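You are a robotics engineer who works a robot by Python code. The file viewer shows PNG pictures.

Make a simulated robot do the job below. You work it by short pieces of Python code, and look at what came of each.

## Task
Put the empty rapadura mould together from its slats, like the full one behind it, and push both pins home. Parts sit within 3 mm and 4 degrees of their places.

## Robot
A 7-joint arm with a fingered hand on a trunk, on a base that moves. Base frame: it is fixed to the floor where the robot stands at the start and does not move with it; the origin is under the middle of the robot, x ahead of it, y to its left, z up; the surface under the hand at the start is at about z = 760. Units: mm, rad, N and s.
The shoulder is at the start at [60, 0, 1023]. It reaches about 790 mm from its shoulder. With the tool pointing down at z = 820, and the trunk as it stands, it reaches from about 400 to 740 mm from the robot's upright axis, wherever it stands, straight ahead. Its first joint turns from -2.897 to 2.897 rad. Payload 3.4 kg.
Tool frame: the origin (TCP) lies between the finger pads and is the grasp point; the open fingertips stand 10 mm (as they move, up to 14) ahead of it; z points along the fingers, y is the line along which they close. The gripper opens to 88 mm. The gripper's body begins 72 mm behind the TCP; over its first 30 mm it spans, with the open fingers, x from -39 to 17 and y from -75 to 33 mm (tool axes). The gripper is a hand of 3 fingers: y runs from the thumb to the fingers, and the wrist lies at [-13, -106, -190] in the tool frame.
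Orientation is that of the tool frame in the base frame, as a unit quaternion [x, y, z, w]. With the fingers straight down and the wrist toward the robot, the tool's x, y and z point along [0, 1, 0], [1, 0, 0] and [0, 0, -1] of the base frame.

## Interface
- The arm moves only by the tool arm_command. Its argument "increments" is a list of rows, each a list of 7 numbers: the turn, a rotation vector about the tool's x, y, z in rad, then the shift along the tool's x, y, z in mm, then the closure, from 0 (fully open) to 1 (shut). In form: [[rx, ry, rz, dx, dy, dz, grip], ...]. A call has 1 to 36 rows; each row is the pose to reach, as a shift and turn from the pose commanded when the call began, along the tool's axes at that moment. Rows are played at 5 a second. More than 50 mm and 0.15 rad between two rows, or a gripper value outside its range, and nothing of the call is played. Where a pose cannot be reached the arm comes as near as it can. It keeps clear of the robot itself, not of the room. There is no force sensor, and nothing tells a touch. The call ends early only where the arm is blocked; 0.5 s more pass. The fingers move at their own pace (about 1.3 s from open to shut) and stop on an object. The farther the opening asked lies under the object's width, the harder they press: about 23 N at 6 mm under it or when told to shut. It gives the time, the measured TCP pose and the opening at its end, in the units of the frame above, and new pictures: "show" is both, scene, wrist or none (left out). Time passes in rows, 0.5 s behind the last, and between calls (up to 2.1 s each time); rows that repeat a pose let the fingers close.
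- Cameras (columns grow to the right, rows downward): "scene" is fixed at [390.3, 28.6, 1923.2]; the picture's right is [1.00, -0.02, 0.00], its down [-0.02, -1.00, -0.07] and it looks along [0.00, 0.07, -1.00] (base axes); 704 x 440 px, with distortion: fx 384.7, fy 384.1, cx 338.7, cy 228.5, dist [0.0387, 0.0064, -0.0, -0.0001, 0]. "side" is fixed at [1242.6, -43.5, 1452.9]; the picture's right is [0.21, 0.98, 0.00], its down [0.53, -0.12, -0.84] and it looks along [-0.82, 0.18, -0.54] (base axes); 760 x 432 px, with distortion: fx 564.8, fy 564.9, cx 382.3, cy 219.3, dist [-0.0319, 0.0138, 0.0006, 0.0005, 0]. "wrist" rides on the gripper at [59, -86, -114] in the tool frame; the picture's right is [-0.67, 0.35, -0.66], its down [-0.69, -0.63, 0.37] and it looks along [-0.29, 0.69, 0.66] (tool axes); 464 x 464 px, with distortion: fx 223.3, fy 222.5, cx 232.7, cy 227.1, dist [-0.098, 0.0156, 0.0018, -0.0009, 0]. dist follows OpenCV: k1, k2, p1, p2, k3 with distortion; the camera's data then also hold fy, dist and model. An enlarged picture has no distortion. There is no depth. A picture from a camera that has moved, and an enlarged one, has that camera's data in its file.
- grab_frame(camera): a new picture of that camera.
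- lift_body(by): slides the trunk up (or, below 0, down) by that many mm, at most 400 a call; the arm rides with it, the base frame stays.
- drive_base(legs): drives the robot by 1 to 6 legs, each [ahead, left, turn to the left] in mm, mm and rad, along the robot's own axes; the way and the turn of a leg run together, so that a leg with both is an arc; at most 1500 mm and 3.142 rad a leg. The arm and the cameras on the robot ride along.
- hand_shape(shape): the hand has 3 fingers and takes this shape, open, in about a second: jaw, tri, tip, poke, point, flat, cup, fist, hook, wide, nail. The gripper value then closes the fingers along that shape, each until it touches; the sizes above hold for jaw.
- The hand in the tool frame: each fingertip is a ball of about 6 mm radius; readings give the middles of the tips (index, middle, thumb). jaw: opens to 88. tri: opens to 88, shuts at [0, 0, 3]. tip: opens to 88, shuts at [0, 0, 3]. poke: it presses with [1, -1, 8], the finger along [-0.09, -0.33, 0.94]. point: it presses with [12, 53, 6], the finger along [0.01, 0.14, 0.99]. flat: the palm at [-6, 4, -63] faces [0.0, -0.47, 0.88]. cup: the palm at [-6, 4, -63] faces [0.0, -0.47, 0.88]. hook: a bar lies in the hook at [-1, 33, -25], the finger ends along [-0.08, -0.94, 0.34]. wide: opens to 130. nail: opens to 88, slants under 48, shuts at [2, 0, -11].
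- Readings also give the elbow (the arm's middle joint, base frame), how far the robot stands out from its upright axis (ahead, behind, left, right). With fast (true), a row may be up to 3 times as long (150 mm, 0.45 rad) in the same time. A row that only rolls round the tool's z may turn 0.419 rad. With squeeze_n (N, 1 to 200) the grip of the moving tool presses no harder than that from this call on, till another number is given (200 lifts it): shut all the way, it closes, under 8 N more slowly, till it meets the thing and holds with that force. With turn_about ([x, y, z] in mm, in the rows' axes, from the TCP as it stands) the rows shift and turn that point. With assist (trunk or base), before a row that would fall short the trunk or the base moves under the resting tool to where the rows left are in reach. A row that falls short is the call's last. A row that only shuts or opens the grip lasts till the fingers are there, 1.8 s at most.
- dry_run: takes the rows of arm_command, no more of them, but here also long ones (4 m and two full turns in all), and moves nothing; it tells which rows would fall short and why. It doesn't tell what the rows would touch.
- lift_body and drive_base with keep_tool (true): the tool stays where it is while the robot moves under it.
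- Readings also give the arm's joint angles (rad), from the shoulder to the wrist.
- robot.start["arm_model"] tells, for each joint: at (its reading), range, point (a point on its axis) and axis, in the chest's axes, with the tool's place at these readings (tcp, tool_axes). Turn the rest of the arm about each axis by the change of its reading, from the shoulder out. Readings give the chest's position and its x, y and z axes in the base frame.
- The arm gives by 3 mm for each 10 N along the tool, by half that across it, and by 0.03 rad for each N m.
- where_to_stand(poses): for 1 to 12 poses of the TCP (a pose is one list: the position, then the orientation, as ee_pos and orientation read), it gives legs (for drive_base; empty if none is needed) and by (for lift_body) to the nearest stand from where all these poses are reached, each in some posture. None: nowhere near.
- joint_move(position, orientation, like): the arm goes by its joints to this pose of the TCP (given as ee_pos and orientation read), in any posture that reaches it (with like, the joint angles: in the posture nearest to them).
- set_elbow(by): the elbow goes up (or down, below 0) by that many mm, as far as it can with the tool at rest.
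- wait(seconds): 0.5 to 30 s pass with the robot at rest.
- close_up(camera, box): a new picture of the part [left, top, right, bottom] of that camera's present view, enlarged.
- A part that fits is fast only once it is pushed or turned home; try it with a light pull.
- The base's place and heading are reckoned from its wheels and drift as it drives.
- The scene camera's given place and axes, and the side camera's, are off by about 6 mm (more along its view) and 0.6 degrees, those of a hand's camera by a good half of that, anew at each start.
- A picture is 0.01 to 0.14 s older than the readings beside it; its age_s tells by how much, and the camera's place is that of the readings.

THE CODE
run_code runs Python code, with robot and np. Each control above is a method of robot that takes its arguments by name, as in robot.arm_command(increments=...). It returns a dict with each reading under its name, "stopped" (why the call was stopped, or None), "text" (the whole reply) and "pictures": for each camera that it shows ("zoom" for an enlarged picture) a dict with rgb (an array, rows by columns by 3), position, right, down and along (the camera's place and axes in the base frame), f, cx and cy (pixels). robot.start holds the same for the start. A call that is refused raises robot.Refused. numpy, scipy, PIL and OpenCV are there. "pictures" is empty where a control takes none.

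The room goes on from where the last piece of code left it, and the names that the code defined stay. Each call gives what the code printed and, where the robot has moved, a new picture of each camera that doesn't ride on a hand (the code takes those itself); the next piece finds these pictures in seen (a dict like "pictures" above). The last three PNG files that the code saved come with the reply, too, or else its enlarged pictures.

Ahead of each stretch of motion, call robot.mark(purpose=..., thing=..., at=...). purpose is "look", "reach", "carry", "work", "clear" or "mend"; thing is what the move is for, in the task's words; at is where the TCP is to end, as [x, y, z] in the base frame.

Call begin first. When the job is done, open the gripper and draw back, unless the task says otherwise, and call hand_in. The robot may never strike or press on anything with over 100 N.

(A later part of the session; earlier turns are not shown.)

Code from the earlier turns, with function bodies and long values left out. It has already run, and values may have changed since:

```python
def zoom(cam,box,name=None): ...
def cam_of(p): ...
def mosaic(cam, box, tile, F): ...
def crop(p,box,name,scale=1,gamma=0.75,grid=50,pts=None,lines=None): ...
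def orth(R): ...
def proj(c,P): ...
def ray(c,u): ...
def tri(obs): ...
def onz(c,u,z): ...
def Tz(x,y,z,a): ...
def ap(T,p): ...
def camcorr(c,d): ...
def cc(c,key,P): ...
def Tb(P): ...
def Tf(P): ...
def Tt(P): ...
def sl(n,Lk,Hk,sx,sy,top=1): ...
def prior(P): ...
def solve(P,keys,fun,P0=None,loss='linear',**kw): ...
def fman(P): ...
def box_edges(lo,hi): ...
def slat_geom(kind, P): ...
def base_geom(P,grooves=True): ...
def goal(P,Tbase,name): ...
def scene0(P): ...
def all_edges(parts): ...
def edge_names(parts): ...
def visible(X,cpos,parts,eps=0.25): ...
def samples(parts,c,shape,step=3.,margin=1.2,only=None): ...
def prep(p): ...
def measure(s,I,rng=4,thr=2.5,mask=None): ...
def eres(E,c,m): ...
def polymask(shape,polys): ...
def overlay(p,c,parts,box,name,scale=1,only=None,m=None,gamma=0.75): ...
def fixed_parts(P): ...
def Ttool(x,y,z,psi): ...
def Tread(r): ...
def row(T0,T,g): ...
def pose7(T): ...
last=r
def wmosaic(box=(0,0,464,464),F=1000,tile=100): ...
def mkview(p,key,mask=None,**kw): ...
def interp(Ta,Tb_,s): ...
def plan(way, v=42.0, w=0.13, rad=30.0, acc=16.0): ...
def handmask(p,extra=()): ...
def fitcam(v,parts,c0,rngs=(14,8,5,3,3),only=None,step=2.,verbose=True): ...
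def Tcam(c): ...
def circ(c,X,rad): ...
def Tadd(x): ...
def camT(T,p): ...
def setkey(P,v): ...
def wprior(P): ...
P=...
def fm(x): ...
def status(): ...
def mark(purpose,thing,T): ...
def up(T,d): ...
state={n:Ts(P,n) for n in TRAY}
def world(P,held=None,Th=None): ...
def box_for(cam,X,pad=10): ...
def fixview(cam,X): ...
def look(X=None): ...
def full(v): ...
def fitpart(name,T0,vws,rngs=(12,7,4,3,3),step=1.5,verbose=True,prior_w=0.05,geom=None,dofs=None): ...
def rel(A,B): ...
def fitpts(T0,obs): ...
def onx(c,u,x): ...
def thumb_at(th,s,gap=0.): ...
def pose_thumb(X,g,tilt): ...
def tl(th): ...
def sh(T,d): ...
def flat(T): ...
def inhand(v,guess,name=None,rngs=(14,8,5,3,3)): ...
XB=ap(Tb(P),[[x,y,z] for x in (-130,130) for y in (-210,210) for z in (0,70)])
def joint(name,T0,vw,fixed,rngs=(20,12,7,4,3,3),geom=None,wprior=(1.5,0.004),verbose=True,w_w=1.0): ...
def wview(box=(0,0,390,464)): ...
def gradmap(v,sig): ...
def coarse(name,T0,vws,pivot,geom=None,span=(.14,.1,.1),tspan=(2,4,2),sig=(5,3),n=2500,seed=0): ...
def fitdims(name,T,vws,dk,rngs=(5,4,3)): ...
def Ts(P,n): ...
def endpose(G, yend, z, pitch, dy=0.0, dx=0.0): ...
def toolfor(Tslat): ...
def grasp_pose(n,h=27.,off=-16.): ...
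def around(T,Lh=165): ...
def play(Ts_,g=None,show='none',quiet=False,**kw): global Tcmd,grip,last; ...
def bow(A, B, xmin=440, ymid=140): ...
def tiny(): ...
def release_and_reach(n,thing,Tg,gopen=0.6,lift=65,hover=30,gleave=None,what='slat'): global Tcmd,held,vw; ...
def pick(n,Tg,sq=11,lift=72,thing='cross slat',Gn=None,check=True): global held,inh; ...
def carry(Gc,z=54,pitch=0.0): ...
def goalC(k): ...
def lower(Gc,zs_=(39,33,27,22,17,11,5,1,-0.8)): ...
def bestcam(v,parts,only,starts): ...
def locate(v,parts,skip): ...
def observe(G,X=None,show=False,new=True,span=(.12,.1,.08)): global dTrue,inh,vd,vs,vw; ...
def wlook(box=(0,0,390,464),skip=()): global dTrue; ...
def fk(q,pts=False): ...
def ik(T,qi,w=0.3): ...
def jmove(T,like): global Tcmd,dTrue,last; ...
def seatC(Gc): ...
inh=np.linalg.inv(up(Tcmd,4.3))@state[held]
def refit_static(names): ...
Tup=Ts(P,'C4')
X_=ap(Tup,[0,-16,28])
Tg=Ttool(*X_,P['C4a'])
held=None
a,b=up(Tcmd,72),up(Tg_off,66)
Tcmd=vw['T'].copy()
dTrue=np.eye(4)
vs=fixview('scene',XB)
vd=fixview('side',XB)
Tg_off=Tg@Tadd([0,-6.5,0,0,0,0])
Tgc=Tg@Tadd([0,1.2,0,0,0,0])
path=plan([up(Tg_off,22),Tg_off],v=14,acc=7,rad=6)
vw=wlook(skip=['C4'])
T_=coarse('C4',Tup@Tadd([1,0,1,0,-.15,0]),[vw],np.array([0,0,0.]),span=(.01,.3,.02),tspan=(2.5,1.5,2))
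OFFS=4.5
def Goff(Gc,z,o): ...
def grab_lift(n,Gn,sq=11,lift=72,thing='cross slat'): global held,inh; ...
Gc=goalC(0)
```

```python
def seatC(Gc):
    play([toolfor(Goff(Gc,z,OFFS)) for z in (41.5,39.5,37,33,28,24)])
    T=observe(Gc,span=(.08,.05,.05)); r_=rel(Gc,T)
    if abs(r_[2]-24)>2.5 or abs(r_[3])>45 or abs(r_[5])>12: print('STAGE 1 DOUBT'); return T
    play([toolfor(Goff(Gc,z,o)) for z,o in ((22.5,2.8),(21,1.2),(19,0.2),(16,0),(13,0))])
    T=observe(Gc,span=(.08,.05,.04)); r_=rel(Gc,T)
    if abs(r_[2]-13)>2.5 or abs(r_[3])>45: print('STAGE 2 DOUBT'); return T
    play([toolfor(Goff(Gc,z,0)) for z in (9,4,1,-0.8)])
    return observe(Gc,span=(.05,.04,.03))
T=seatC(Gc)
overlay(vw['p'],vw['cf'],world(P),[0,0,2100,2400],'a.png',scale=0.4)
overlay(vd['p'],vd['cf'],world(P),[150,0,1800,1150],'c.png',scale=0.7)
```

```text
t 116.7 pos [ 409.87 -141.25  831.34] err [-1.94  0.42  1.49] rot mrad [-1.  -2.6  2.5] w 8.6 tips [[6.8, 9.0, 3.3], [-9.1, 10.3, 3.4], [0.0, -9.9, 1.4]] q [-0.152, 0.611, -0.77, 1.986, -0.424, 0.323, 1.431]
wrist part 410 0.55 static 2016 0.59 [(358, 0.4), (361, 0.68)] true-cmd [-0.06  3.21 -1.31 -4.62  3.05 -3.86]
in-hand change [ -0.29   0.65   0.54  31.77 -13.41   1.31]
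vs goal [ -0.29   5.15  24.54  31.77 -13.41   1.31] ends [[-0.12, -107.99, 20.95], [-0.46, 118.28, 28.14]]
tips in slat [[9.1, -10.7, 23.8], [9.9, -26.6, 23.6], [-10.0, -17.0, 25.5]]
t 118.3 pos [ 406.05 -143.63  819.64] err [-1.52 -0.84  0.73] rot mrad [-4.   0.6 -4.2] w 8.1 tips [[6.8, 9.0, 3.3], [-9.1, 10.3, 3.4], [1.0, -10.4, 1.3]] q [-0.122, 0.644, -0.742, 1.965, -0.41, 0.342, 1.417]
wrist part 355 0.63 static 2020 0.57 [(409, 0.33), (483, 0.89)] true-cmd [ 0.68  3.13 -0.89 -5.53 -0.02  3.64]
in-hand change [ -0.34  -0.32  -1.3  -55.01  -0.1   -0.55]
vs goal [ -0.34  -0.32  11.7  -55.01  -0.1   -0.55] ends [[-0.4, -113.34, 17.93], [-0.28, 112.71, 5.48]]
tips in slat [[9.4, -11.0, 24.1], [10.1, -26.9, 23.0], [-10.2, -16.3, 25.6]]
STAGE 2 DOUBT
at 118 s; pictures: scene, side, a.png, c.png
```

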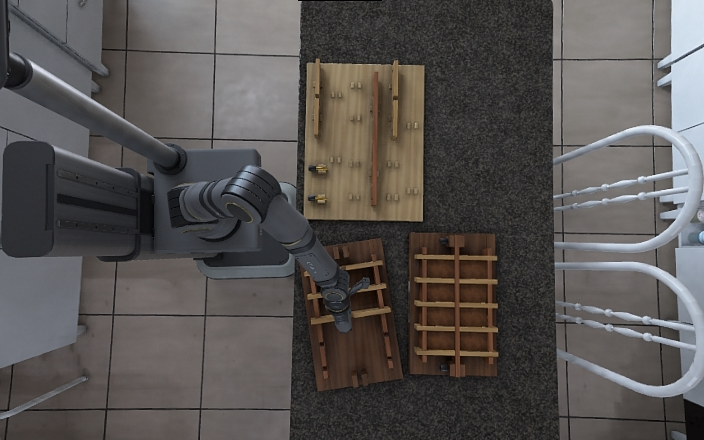

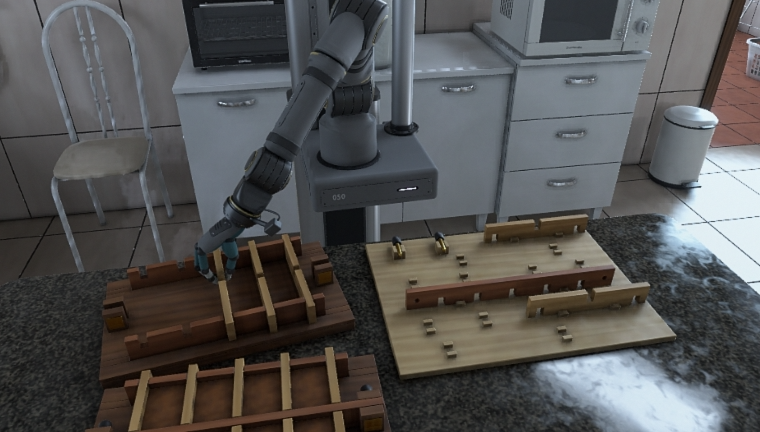

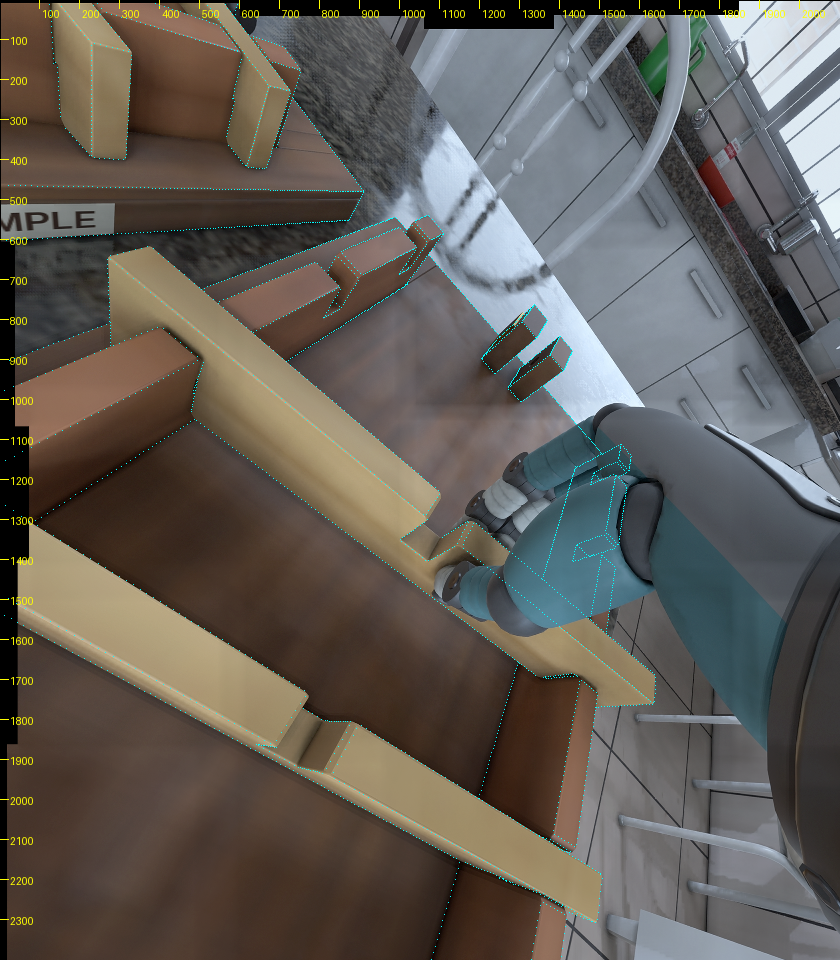

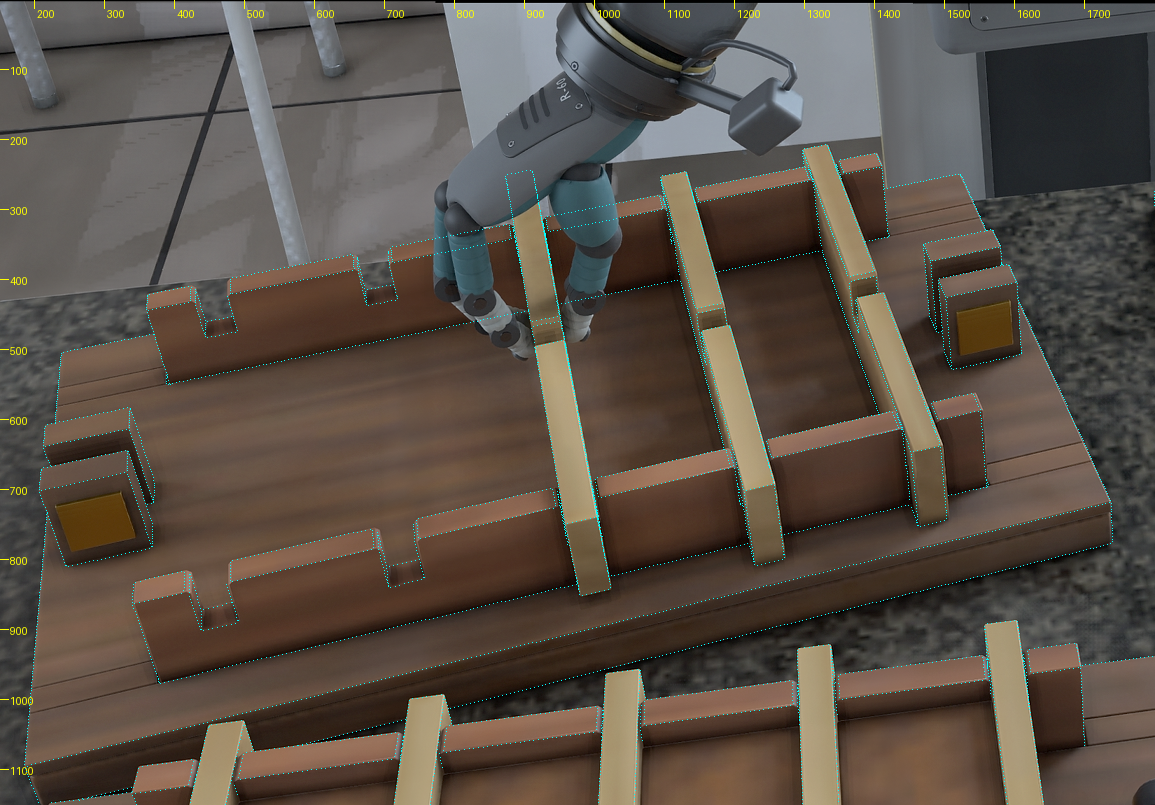

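```python
play([toolfor(Goff(Gc,z,0)@Tadd([0,0,0,p,0,0])) for z,p in ((9,-.04),(5,-.027),(1.5,-.018),(-0.5,-.015))])
T=observe(Gc,span=(.05,.04,.03))
overlay(vd['p'],vd['cf'],world(P),[150,0,1800,1150],'c.png',scale=0.7)
```

```text
t 119.4 pos [ 405.34 -144.12  807.65] err [-1.53 -0.89  1.63] rot mrad [-1.  -3.4 -2.8] w 8.0 tips [[6.8, 9.0, 3.3], [-9.1, 10.3, 3.4], [1.0, -10.4, 1.3]] q [-0.117, 0.672, -0.745, 1.995, -0.398, 0.255, 1.445]
wrist part 359 0.44 static 1907 0.51 [(372, 0.36), (493, 0.55)] true-cmd [ 0.4   3.36 -1.24 -5.05  3.41  3.18]
in-hand change [ 0.18 -0.04  0.51 13.47 -4.55  2.15]
vs goal [ 0.18 -0.03  0.01 -1.53 -4.53  2.19] ends [[0.42, -113.23, 0.18], [-0.07, 113.16, -0.17]]
tips in slat [[9.5, -11.0, 24.1], [10.2, -26.9, 23.1], [-10.1, -16.2, 25.7]]
at 119 s; pictures: scene, side, c.png
```

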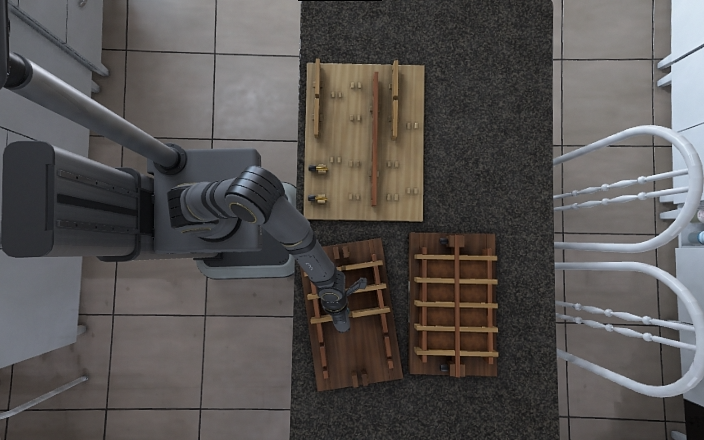

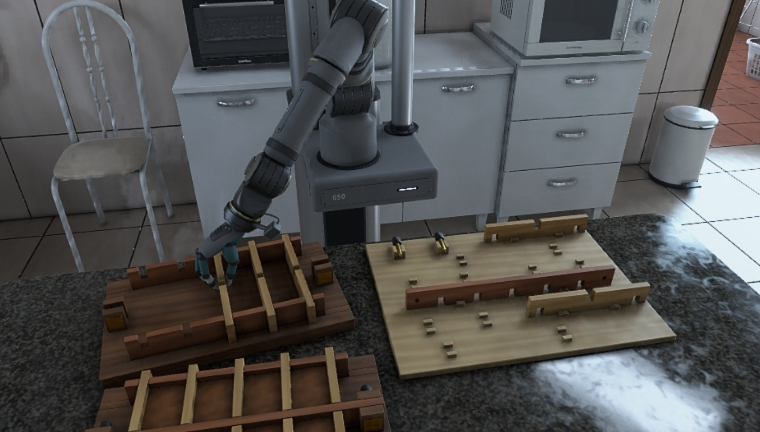

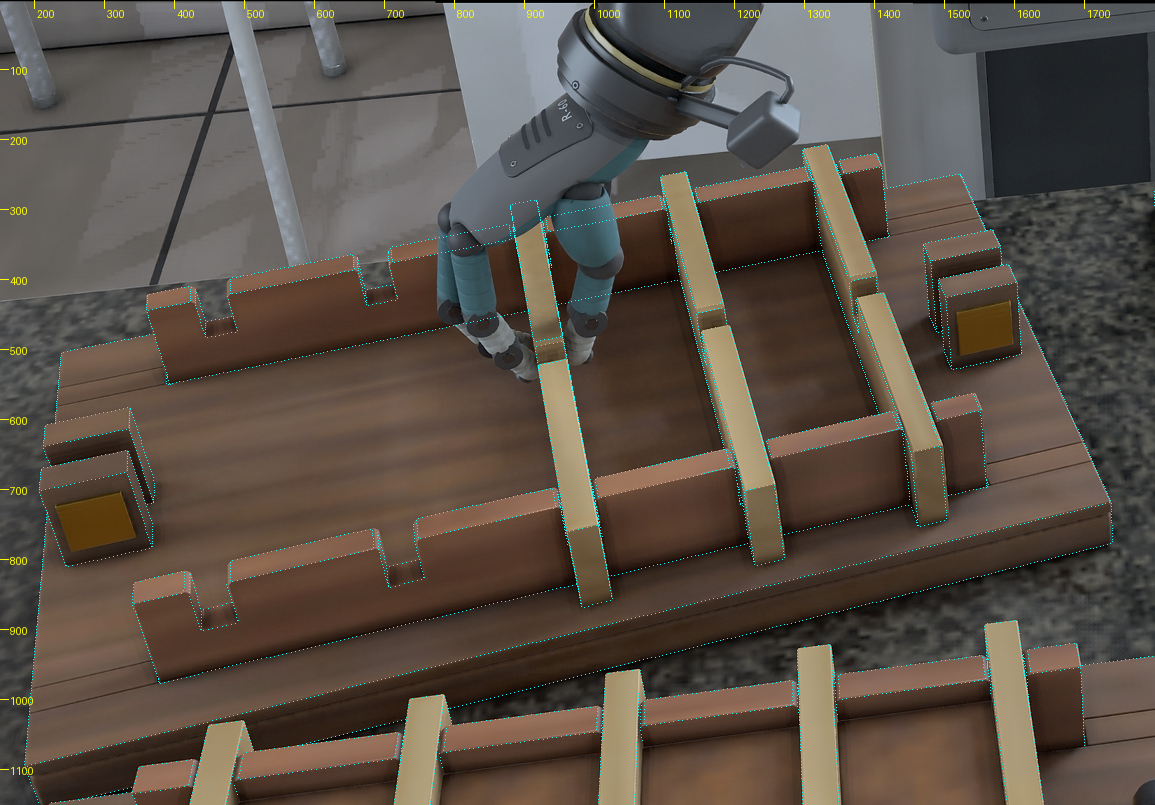

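```python
def release_and_reach(n,thing,Tg,gopen=0.6,lift=60,hover=30,gleave=0.72,what='cross slat',xmin=470):
    global held,vw,Tcmd,dTrue
    mark('clear',what,up(Tcmd,lift))
    play([Tcmd],g=gleave,quiet=True); held=None
    mark('reach',thing,Tg)
    a,b=up(Tcmd,lift),up(Tg,60); a[2,3]=max(a[2,3],866); b[2,3]=862
    path=plan([a]+bow(a,b,xmin)+[b,up(Tg,hover)],v=44,rad=26,acc=12)
    gs=np.full(len(path),gopen); gs[:4]=gleave
    play(path,g=gs)
    vw=wlook(); Tcmd=vw['T'].copy(); dTrue=np.eye(4)
    print('tips in slat',ap(np.linalg.inv(state[n])@vw['T'],last['fingertips']).round(1).tolist())
Tg=grasp_pose('C5',28,-16)
release_and_reach('C5','cross slat',Tg)
overlay(vw['p'],vw['cf'],world(P),[0,0,2100,2400],'a.png',scale=0.35)
Gc=goalC(-1)
T=pick('C5',sh(Tg,[0.3,0,0]),Gn=Gc)
carry(Goff(Gc,0,OFFS),z=52)
T=observe(Gc)
play(plan([toolfor(Goff(Gc,42.5,OFFS))],v=6,w=0.025,acc=3))
T=observe(Gc,span=(.05,.05,.06))
overlay(vw['p'],vw['cf'],world(P),[0,0,2100,2400],'b.png',scale=0.4)
overlay(vd['p'],vd['cf'],world(P),[150,0,1800,1150],'c.png',scale=0.7)
```

```text
t 125.3 pos [573.74 473.01 827.02] err [-0.58  0.48  0.92] rot mrad [-3.5  5.2  1.5] w 34.3 tips [[5.1, 23.0, 3.3], [-9.6, 24.2, 2.5], [0.7, -24.5, 3.1]] q [-0.754, 0.953, -0.173, 1.155, -0.497, 0.602, 1.082]
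true-cmd [ 0.48 -1.56  0.27  3.61 -1.07 -2.49]
tips in slat [[21.7, -10.4, 54.3], [23.0, -25.1, 55.1], [-25.8, -15.0, 55.0]]
t 128.2 pos [575.61 471.43 796.12] err [ 0.99 -1.1   0.02] rot mrad [-3.6 -3.2 -1.3] w 5.4 tips [[5.2, 10.7, 4.7], [-9.9, 10.8, 2.8], [-0.5, -9.1, 3.9]] q [-0.771, 1.023, -0.202, 1.145, -0.511, 0.548, 1.131]
t 129.8 pos [574.08 471.69 868.82] err [-0.55 -0.85  0.72] rot mrad [-3.6 -3.2 -1.3] w 4.8 tips [[5.2, 10.7, 4.7], [-9.6, 9.6, 3.1], [-0.5, -9.1, 3.9]] q [-0.747, 0.876, -0.161, 1.15, -0.478, 0.67, 1.028]
wrist part 404 0.61 static 1308 0.72 [(412, 0.47), (563, 0.43)] true-cmd [-0.07 -0.67  1.06 -6.78 -3.48 -1.71]
in-hand change [ -0.72  -2.01  -1.08 -51.73  36.28  -3.63]
vs goal [ -0.71  -2.01  -1.19 -53.09  30.64  -3.8 ] ends [[-1.05, -115.04, 4.82], [-0.37, 111.02, -7.21]]
tips in slat [[10.4, -10.0, 23.3], [9.3, -24.9, 24.1], [-9.4, -15.9, 23.1]]
rows 22
t 134.8 pos [ 420.04 -214.09  861.98] err [-2.45 -1.82  1.32] rot mrad [ 0.3 -0.3 -7.1] w 5.1 tips [[4.8, 8.7, 3.8], [-9.3, 10.5, 2.5], [-0.5, -9.1, 3.9]] q [0.159, 0.611, -0.616, 1.775, -0.358, 0.363, 1.18]
wrist part 427 0.52 static 1777 0.57 [(485, 0.36), (408, 0.48)] true-cmd [-0.12  3.85 -0.7  -3.38  1.63  6.42]
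in-hand change [  4.22  -1.73   1.   -69.42 -18.12  16.79]
vs goal [  4.22   2.77  53.   -69.42 -18.12  16.79] ends [[6.05, -110.14, 60.87], [2.4, 115.67, 45.13]]
tips in slat [[8.9, -10.8, 24.2], [10.4, -25.0, 23.7], [-9.0, -15.7, 23.1]]
t 136.2 pos [ 419.14 -210.28  850.09] err [-2.8  -1.95  0.87] rot mrad [-3.3 -4.5 -2.8] w 5.4 tips [[4.8, 8.7, 3.8], [-9.3, 10.5, 2.5], [-0.5, -9.1, 3.9]] q [0.18, 0.606, -0.6, 1.827, -0.326, 0.272, 1.201]
wrist part 412 0.56 static 1775 0.54 [(439, 0.3), (443, 0.47)] true-cmd [ 0.18  3.74 -0.19 -5.29  6.48  1.93]
in-hand change [-0.11  0.53 -0.36  4.49  3.49  3.1 ]
vs goal [-0.11  5.03 42.14  4.49  3.49  3.1 ] ends [[0.24, -108.16, 41.63], [-0.46, 118.22, 42.65]]
tips in slat [[8.8, -10.8, 24.2], [10.3, -25.0, 23.8], [-9.1, -15.7, 23.1]]
at 136 s; pictures: scene, side, a.png, b.png, c.png
```

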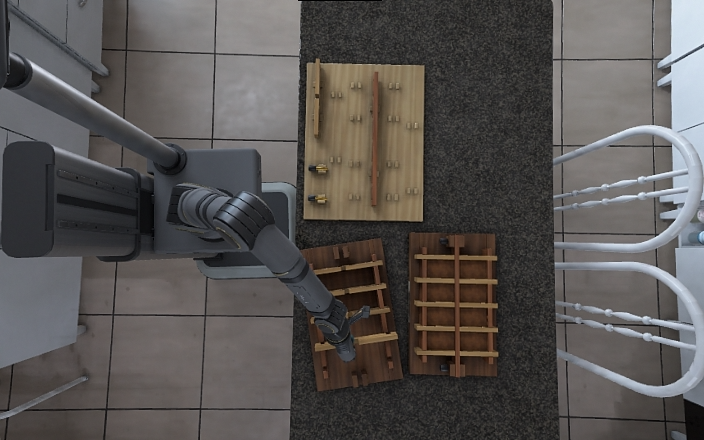

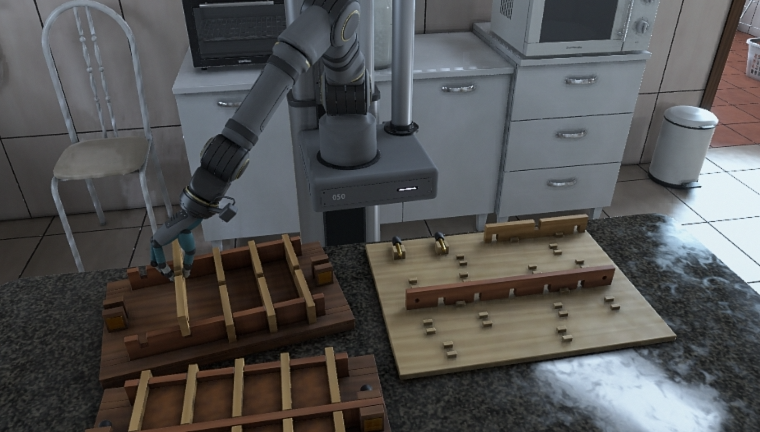

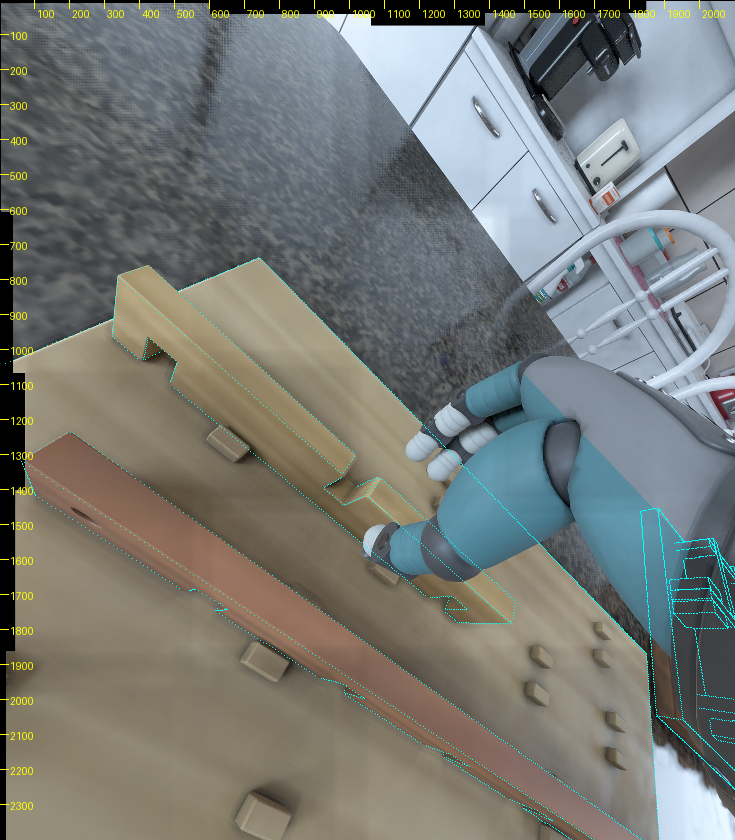

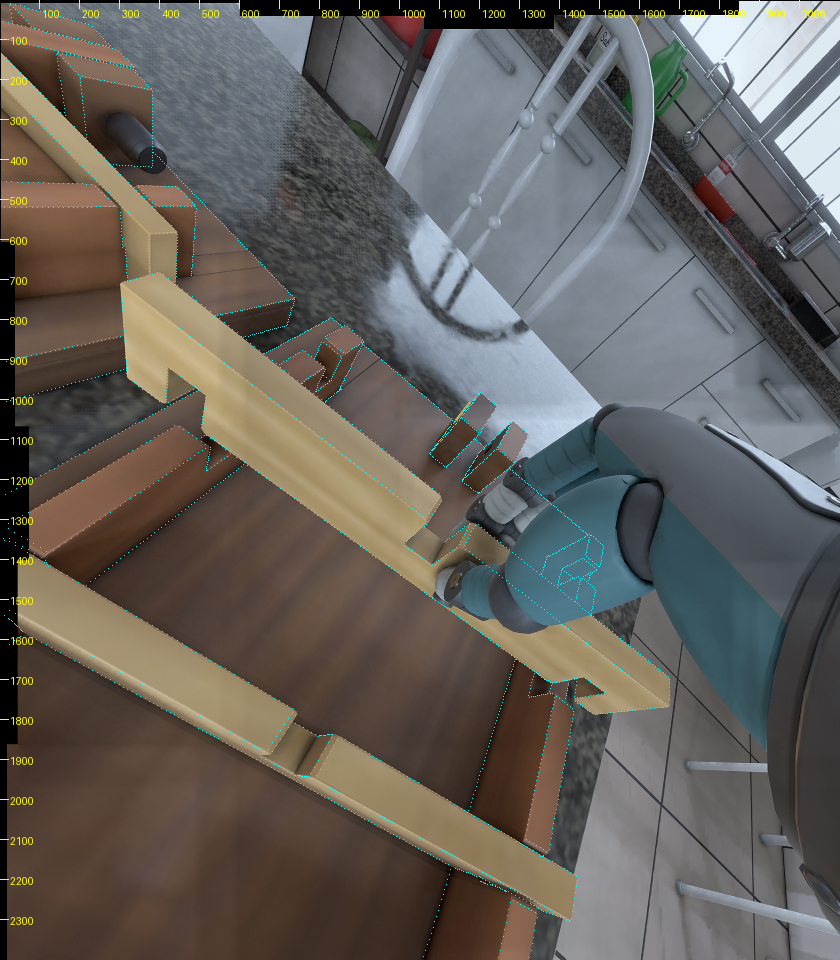

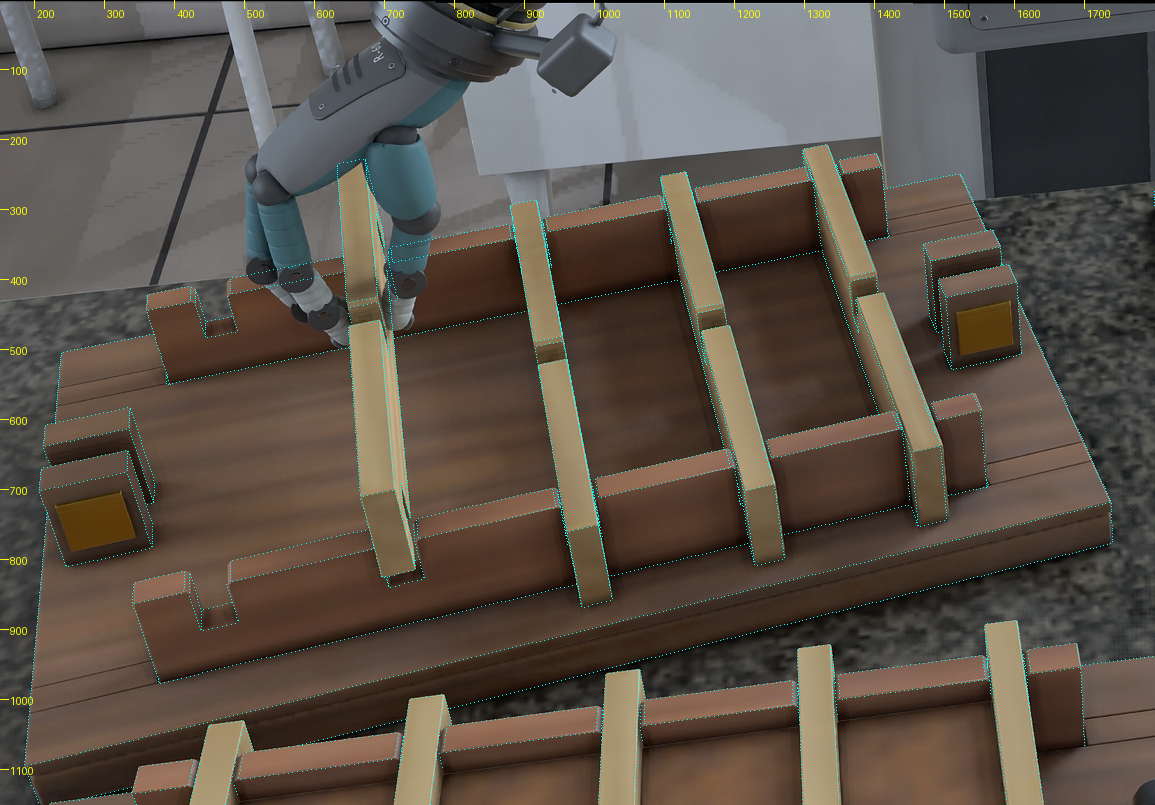

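```python
def keep_rot(h_old,k=0.0):
    # keep the free-hanging attitude, take over only the shift at the pinch
    global inh
    piv=np.linalg.inv(h_old)[:3,3]; d=ap(inh,piv)-ap(h_old,piv); h=h_old.copy(); h[:3,3]+=d; inh=h
def seatC(Gc):
    h=inh.copy()
    play([toolfor(Goff(Gc,z,OFFS)) for z in (41,38.5,34,29,24)])
    T=observe(Gc,span=(.08,.05,.05)); r_=rel(Gc,T)
    if abs(r_[2]-24)>2.5 or abs(r_[3])>60 or abs(r_[5])>12: print('STAGE 1 DOUBT'); return T
    keep_rot(h); h=inh.copy()
    play([toolfor(Goff(Gc,z,o)) for z,o in ((22.5,2.8),(21,1.2),(19,0.2),(16,0),(12,0))])
    T=observe(Gc,span=(.08,.05,.04)); r_=rel(Gc,T)
    if abs(r_[2]-12)>2.5 or abs(r_[3])>60: print('STAGE 2 DOUBT'); return T
    keep_rot(h)
    play([toolfor(Goff(Gc,z,0)) for z in (8,3.5,0.7,-0.8)])
    return observe(Gc,span=(.05,.04,.03))
T=seatC(Gc)
overlay(vd['p'],vd['cf'],world(P),[150,0,1800,1150],'c.png',scale=0.7)
```

```text
t 137.7 pos [ 418.53 -209.27  831.79] err [-3.01 -0.93  0.66] rot mrad [ 0.8 -8.5 -1.7] w 5.3 tips [[6.9, 8.4, 3.6], [-9.3, 9.7, 3.6], [1.0, -9.9, 2.5]] q [0.175, 0.656, -0.606, 1.831, -0.318, 0.23, 1.222]
wrist part 412 0.72 static 1664 0.57 [(441, 0.33), (443, 0.4)] true-cmd [ 0.06  3.43 -0.44 -1.43  9.52  0.46]
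in-hand change [-0.48  2.03  1.15 50.04 -2.84  4.34]
vs goal [-0.48  6.53 25.15 50.04 -2.84  4.34] ends [[0.02, -106.52, 19.49], [-0.98, 119.58, 30.82]]
tips in slat [[8.7, -9.8, 24.2], [9.6, -25.9, 23.0], [-9.8, -15.3, 24.5]]
t 139.0 pos [ 413.92 -208.95  819.99] err [-2.53  0.49  1.17] rot mrad [ 0.8 -8.5 -1.7] w 5.3 tips [[6.5, 9.4, 3.3], [-9.3, 9.7, 3.6], [1.0, -9.9, 2.5]] q [0.178, 0.682, -0.613, 1.847, -0.314, 0.188, 1.229]
wrist part 369 0.59 static 1558 0.72 [(435, 0.37), (429, 0.39)] true-cmd [-0.38  3.45 -1.08 -2.06  9.5   0.77]
in-hand change [-0.14  0.77  1.69 54.1  -3.55  7.01]
vs goal [-0.14  0.77 13.69 54.1  -3.55  7.01] ends [[0.67, -112.25, 7.57], [-0.94, 113.8, 19.81]]
tips in slat [[9.8, -10.1, 24.2], [9.7, -25.8, 22.8], [-9.7, -15.1, 24.3]]
t 140.2 pos [ 415.6  -210.14  808.49] err [-1.51 -0.68  3.21] rot mrad [ 0.7 -8.5  0.3] w 5.9 tips [[6.5, 9.4, 3.3], [-9.3, 9.7, 3.6], [1.0, -9.9, 2.5]] q [0.176, 0.724, -0.611, 1.838, -0.304, 0.164, 1.243]
wrist part 355 0.27 static 1437 0.9 [(417, 0.43), (409, 0.58)] true-cmd [ 0.24  3.51 -1.02 -2.62 12.22 -1.25]
in-hand change [-0.11  0.61  0.31  0.29 -5.14  3.99]
vs goal [-0.11  0.61 -0.49  0.29 -5.14  3.99] ends [[0.34, -112.59, -0.52], [-0.56, 113.8, -0.46]]
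tips in slat [[10.0, -9.9, 24.3], [10.0, -25.5, 22.0], [-9.4, -15.0, 24.2]]
at 140 s; pictures: scene, side, c.png
```

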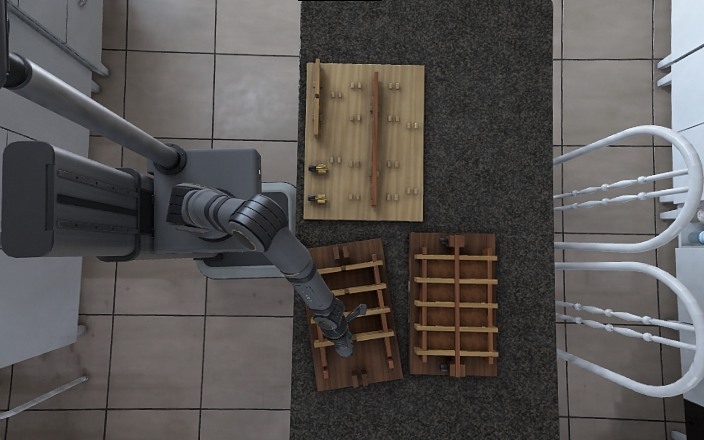

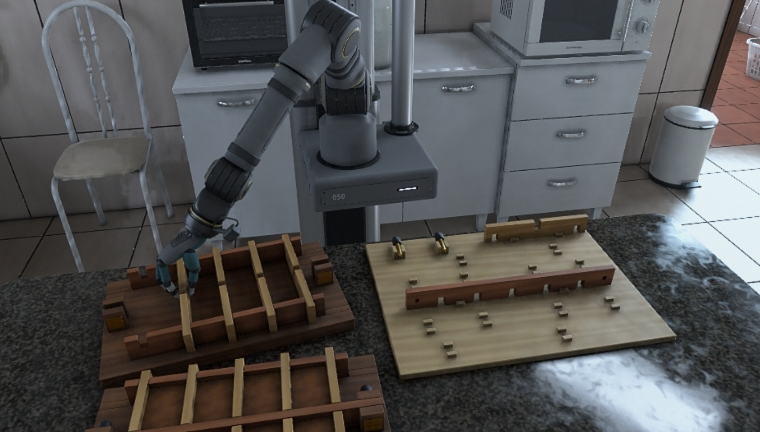

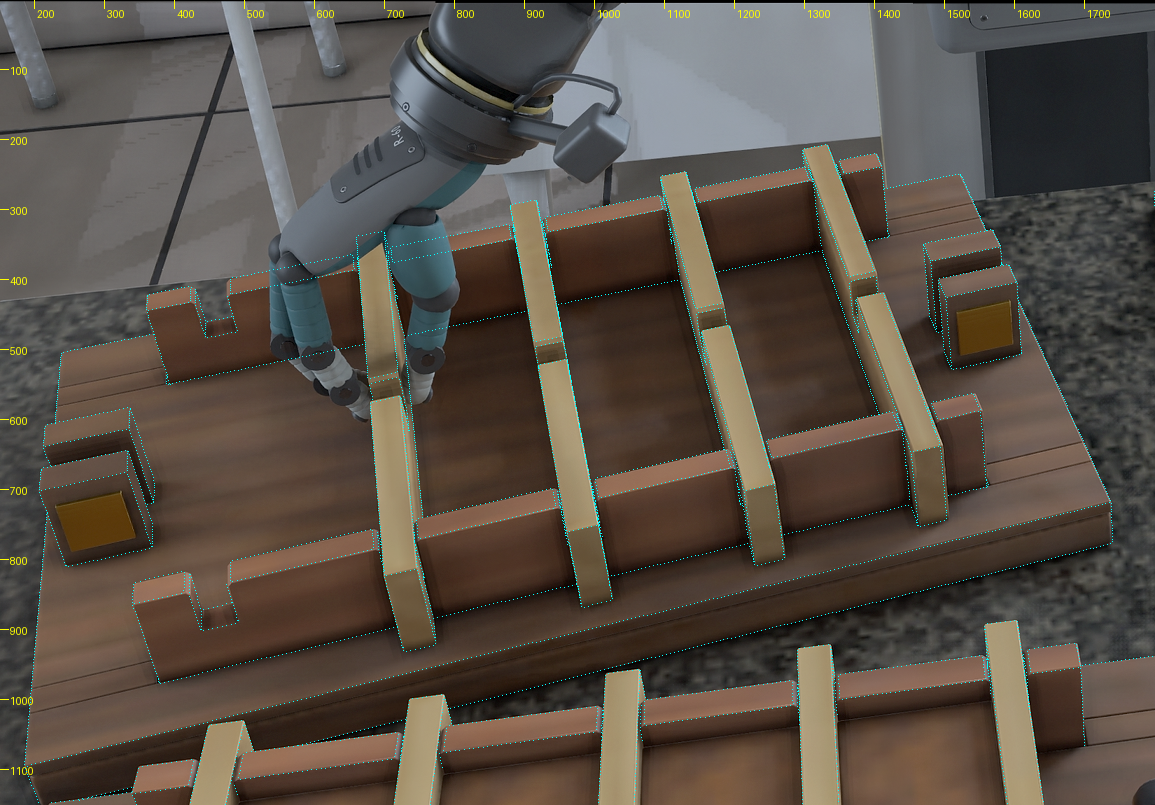

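```python
Tg=grasp_pose('C1',29,-21)
release_and_reach('C1','cross slat',Tg,xmin=485)
overlay(vw['p'],vw['cf'],world(P),[0,0,2100,2400],'a.png',scale=0.35)
Gc=goalC(-2); OFFS=-4.5
T=pick('C1',sh(Tg,[0.3,0,0]),sq=14,Gn=Gc,lift=78)
def carry(Gc,z=54,pitch=0.0,xmin=480):
    w2=toolfor(up(Gc@Tadd([0,0,0,pitch,0,0]),z)); w1=up(w2,16)
    path=plan(bow(Tcmd,w1,xmin)+[w1,w2],v=40,w=0.12,rad=70,acc=9); print('rows',len(path))
    play(path)
carry(Goff(Gc,0,OFFS),z=54,pitch=0.025)
T=observe(Gc)
overlay(vw['p'],vw['cf'],world(P),[0,0,2100,2400],'b.png',scale=0.4)
overlay(vd['p'],vd['cf'],world(P),[150,0,1800,1150],'c.png',scale=0.7)
```

```text
t 146.1 pos [342.25 476.9  827.53] err [ 1.18 -0.31  0.44] rot mrad [ 0.5 -7.6 -3.1] w 31.3 tips [[4.8, 23.3, 2.7], [-9.3, 23.3, 4.1], [0.2, -23.5, 2.8]] q [-1.545, 0.515, -0.538, 2.019, -0.747, 0.496, 1.782]
true-cmd [-0.18 -1.14  0.15 -5.32  4.24  0.08]
tips in slat [[22.2, -16.3, 56.4], [22.3, -30.4, 54.9], [-24.6, -20.9, 56.0]]
t 149.1 pos [340.83 477.32 797.43] err [-0.55  0.11  0.34] rot mrad [-7.7  3.9 -3.1] w 5.3 tips [[6.5, 10.3, 2.7], [-8.5, 9.8, 3.6], [0.0, -8.7, 2.5]] q [-1.538, 0.616, -0.534, 2.002, -0.745, 0.435, 1.827]
t 150.9 pos [342.09 476.46 875.03] err [ 0.72 -0.74 -0.06] rot mrad [-7.7  3.9 -3.1] w 5.6 tips [[6.5, 10.3, 2.7], [-8.5, 9.8, 3.6], [0.0, -8.7, 2.5]] q [-1.513, 0.38, -0.506, 1.993, -0.7, 0.632, 1.642]
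wrist part 395 0.71 static 1684 0.23 [(169, 0.52), (584, 0.4)] true-cmd [ 0.4  -0.28  1.01  1.92 -7.2   1.02]
in-hand change [ -0.08  -0.08  -0.17 -32.51  18.82  -4.54]
vs goal [ -0.08  -0.08  -0.25 -32.15  17.55  -4.56] ends [[-0.57, -113.21, 3.39], [0.4, 113.06, -3.9]]
tips in slat [[10.0, -14.8, 25.2], [9.6, -29.8, 23.9], [-9.0, -21.4, 24.9]]
rows 24
t 156.3 pos [ 413.71 -281.18  865.24] err [-1.28 -0.47  2.99] rot mrad [-7.5  4.5  0.1] w 5.0 tips [[5.6, 8.7, 2.7], [-9.2, 8.7, 4.7], [1.0, -9.2, 2.5]] q [0.403, 0.71, -0.522, 1.553, -0.166, 0.396, 0.88]
wrist part 438 0.45 static 846 0.98 [(429, 0.2), (468, 0.4)] true-cmd [ 2.3   3.36 -4.13 -9.99 -5.54 -0.76]
in-hand change [  4.04   1.03   4.3  -49.34  -1.22 -22.73]
vs goal [  4.04  -3.58  58.33 -24.35  -0.94 -22.74] ends [[1.46, -116.71, 61.08], [6.61, 109.55, 55.57]]
tips in slat [[8.3, -16.1, 25.4], [8.8, -30.7, 22.3], [-9.4, -21.1, 24.8]]
at 156 s; pictures: scene, side, a.png, b.png, c.png
```

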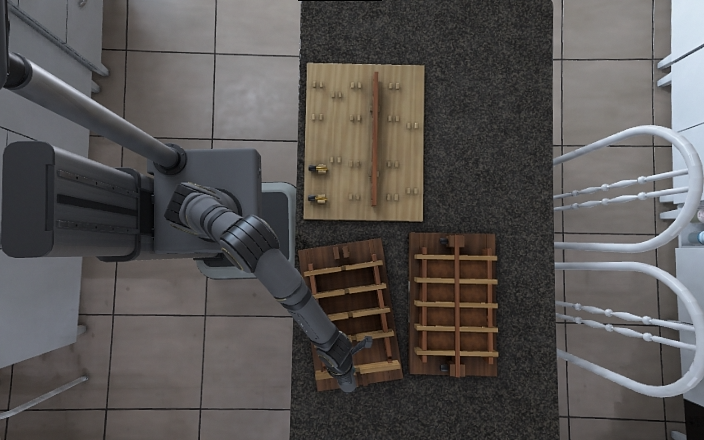

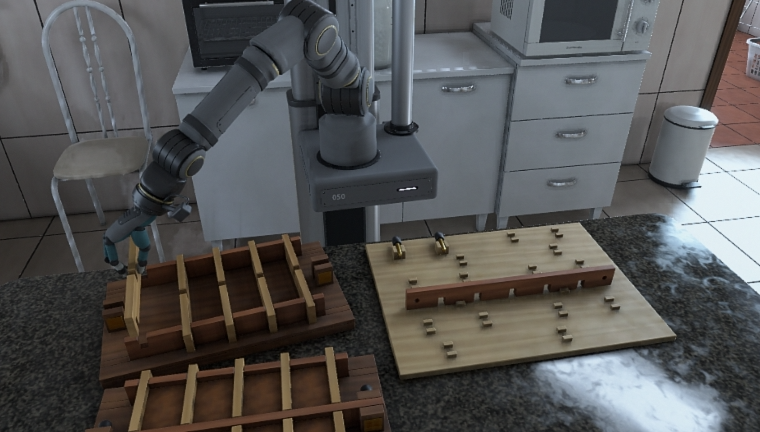

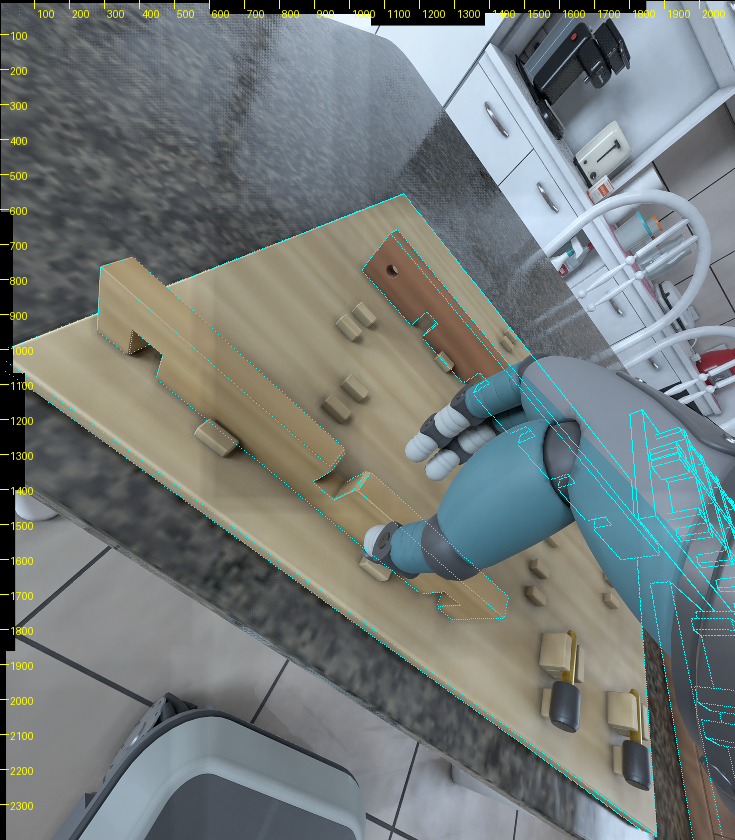

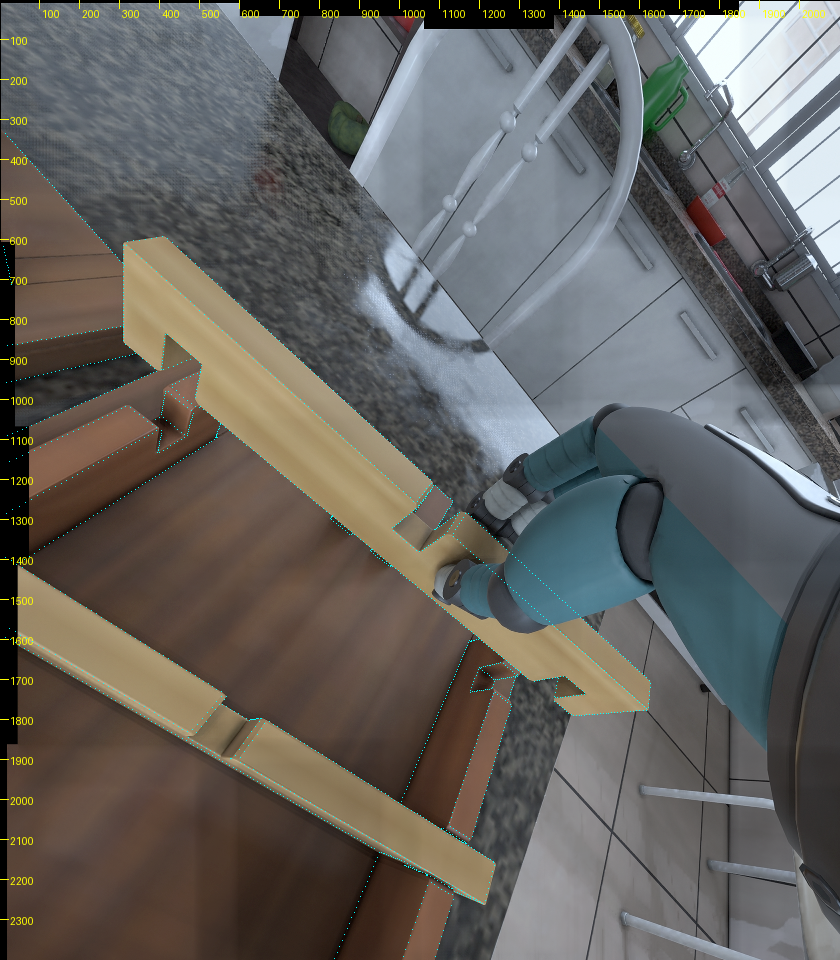

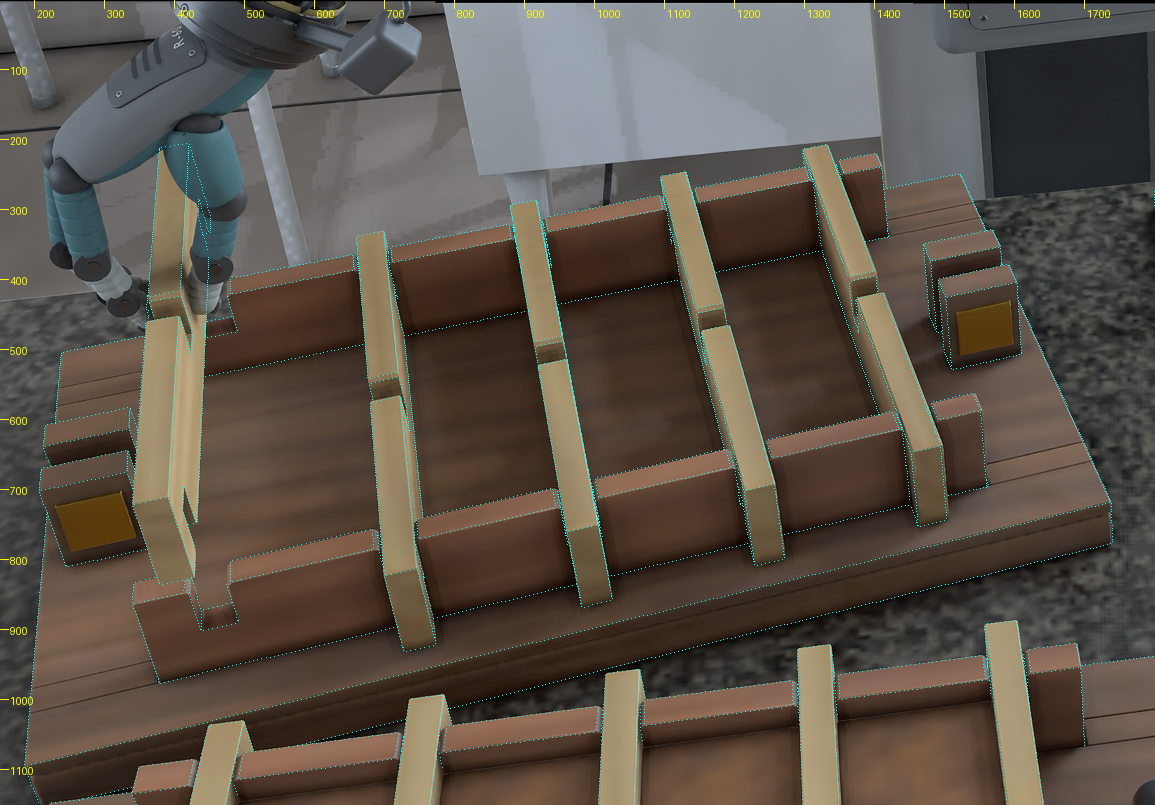

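```python
def seatC(Gc):
    h=inh.copy(); s=np.sign(OFFS)
    play([toolfor(Goff(Gc,z,OFFS)) for z in (41,38.5,34,29,24)])
    T=observe(Gc,span=(.08,.05,.05)); r_=rel(Gc,T)
    if abs(r_[2]-24)>2.5 or abs(r_[3])>60 or abs(r_[5])>12: print('STAGE 1 DOUBT'); return T
    keep_rot(h); h=inh.copy()
    play([toolfor(Goff(Gc,z,o*s)) for z,o in ((22.5,2.8),(21,1.2),(19,0.2),(16,0),(12,0))])
    T=observe(Gc,span=(.08,.05,.04)); r_=rel(Gc,T)
    if abs(r_[2]-12)>2.5 or abs(r_[3])>60: print('STAGE 2 DOUBT'); return T
    keep_rot(h)
    play([toolfor(Goff(Gc,z,0)) for z in (8,3.5,0.7,-0.8)])
    return observe(Gc,span=(.05,.04,.03))
play(plan([toolfor(Goff(Gc,42.5,OFFS))],v=7,w=0.025,acc=3))
T=observe(Gc,span=(.05,.05,.06))
e=ap(np.linalg.inv(Gc)@T,[[0,-P['g'],0],[0,P['g'],0]])
if np.abs(e[:,0]).max()<2.2 and e[:,2].min()>40: T=seatC(Gc)
overlay(vw['p'],vw['cf'],world(P),[0,0,2100,2400],'b.png',scale=0.4)
overlay(vd['p'],vd['cf'],world(P),[150,0,1800,1150],'c.png',scale=0.7)
```

```text
t 157.5 pos [ 411.6  -278.77  850.25] err [-1.4  -1.31  4.4 ] rot mrad [-10.3   4.6  -6.5] w 5.0 tips [[5.6, 8.7, 2.7], [-9.2, 8.7, 4.7], [1.0, -9.2, 2.5]] q [0.419, 0.717, -0.504, 1.6, -0.154, 0.316, 0.871]
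wrist part 448 0.56 static 837 1.09 [(407, 0.17), (466, 0.32)] true-cmd [  1.66   3.7   -4.12 -13.3   -5.77   4.5 ]
in-hand change [ 0.62 -0.72 -0.22 -2.79 -0.85 -6.09]
vs goal [ 0.62 -5.22 42.28 -2.79 -0.85 -6.09] ends [[-0.07, -118.41, 42.6], [1.31, 107.97, 41.96]]
tips in slat [[8.2, -16.0, 25.6], [8.7, -30.6, 22.4], [-9.5, -21.1, 24.9]]
t 158.9 pos [ 411.88 -279.45  830.25] err [-1.69 -2.53  2.74] rot mrad [-3.8  5.8 -2.1] w 5.0 tips [[5.6, 8.7, 2.7], [-9.2, 8.7, 4.7], [1.0, -9.2, 2.5]] q [0.436, 0.757, -0.485, 1.599, -0.143, 0.281, 0.867]
wrist part 404 0.51 static 924 0.64 [(409, 0.2), (446, 0.35)] true-cmd [ 1.35  3.9  -3.4  -3.13 -5.92  2.68]
in-hand change [-0.14 -0.22 -0.67 -1.99  7.78  2.58]
vs goal [-0.14 -4.72 23.33 -1.99  7.78  2.58] ends [[0.15, -117.91, 23.55], [-0.44, 108.47, 23.1]]
tips in slat [[8.3, -16.1, 25.5], [8.8, -30.7, 22.3], [-9.4, -21.2, 24.8]]
t 160.2 pos [ 415.98 -276.55  820.84] err [-2.23 -0.3   4.74] rot mrad [-3.8  5.8 -2.1] w 4.9 tips [[5.6, 8.7, 2.7], [-9.2, 8.7, 4.7], [0.1, -9.1, 3.0]] q [0.428, 0.794, -0.487, 1.581, -0.136, 0.267, 0.883]
wrist part 368 0.73 static 975 0.85 [(368, 0.31), (438, 0.32)] true-cmd [ 1.42  3.96 -3.2  -5.98 -5.4   1.95]
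in-hand change [-0.11 -0.07 -0.39 -3.41  6.18  4.28]
vs goal [-0.11 -0.07 11.61 -3.41  6.18  4.28] ends [[0.38, -113.26, 11.99], [-0.59, 113.12, 11.22]]
tips in slat [[8.3, -16.0, 25.6], [8.7, -30.6, 22.4], [-9.4, -21.9, 24.3]]
t 161.2 pos [ 416.56 -277.85  808.94] err [-1.63 -1.73  5.35] rot mrad [-3.8  5.8 -2.1] w 4.9 tips [[5.6, 8.7, 2.7], [-9.2, 8.7, 4.7], [0.1, -9.1, 3.0]] q [0.428, 0.826, -0.489, 1.578, -0.131, 0.244, 0.892]
wrist part 364 0.29 static 989 0.79 [(373, 0.32), (403, 0.55)] true-cmd [ 1.26  4.31 -3.51 -6.63 -4.35  1.4 ]
in-hand change [ 0.02 -0.18  0.34 -0.03  2.6   5.7 ]
vs goal [ 0.02 -0.18 -0.46 -0.03  2.6   5.7 ] ends [[0.66, -113.37, -0.46], [-0.63, 113.01, -0.47]]
tips in slat [[8.4, -16.0, 25.5], [8.9, -30.6, 22.3], [-9.2, -21.9, 24.3]]
at 161 s; pictures: scene, side, b.png, c.png
```

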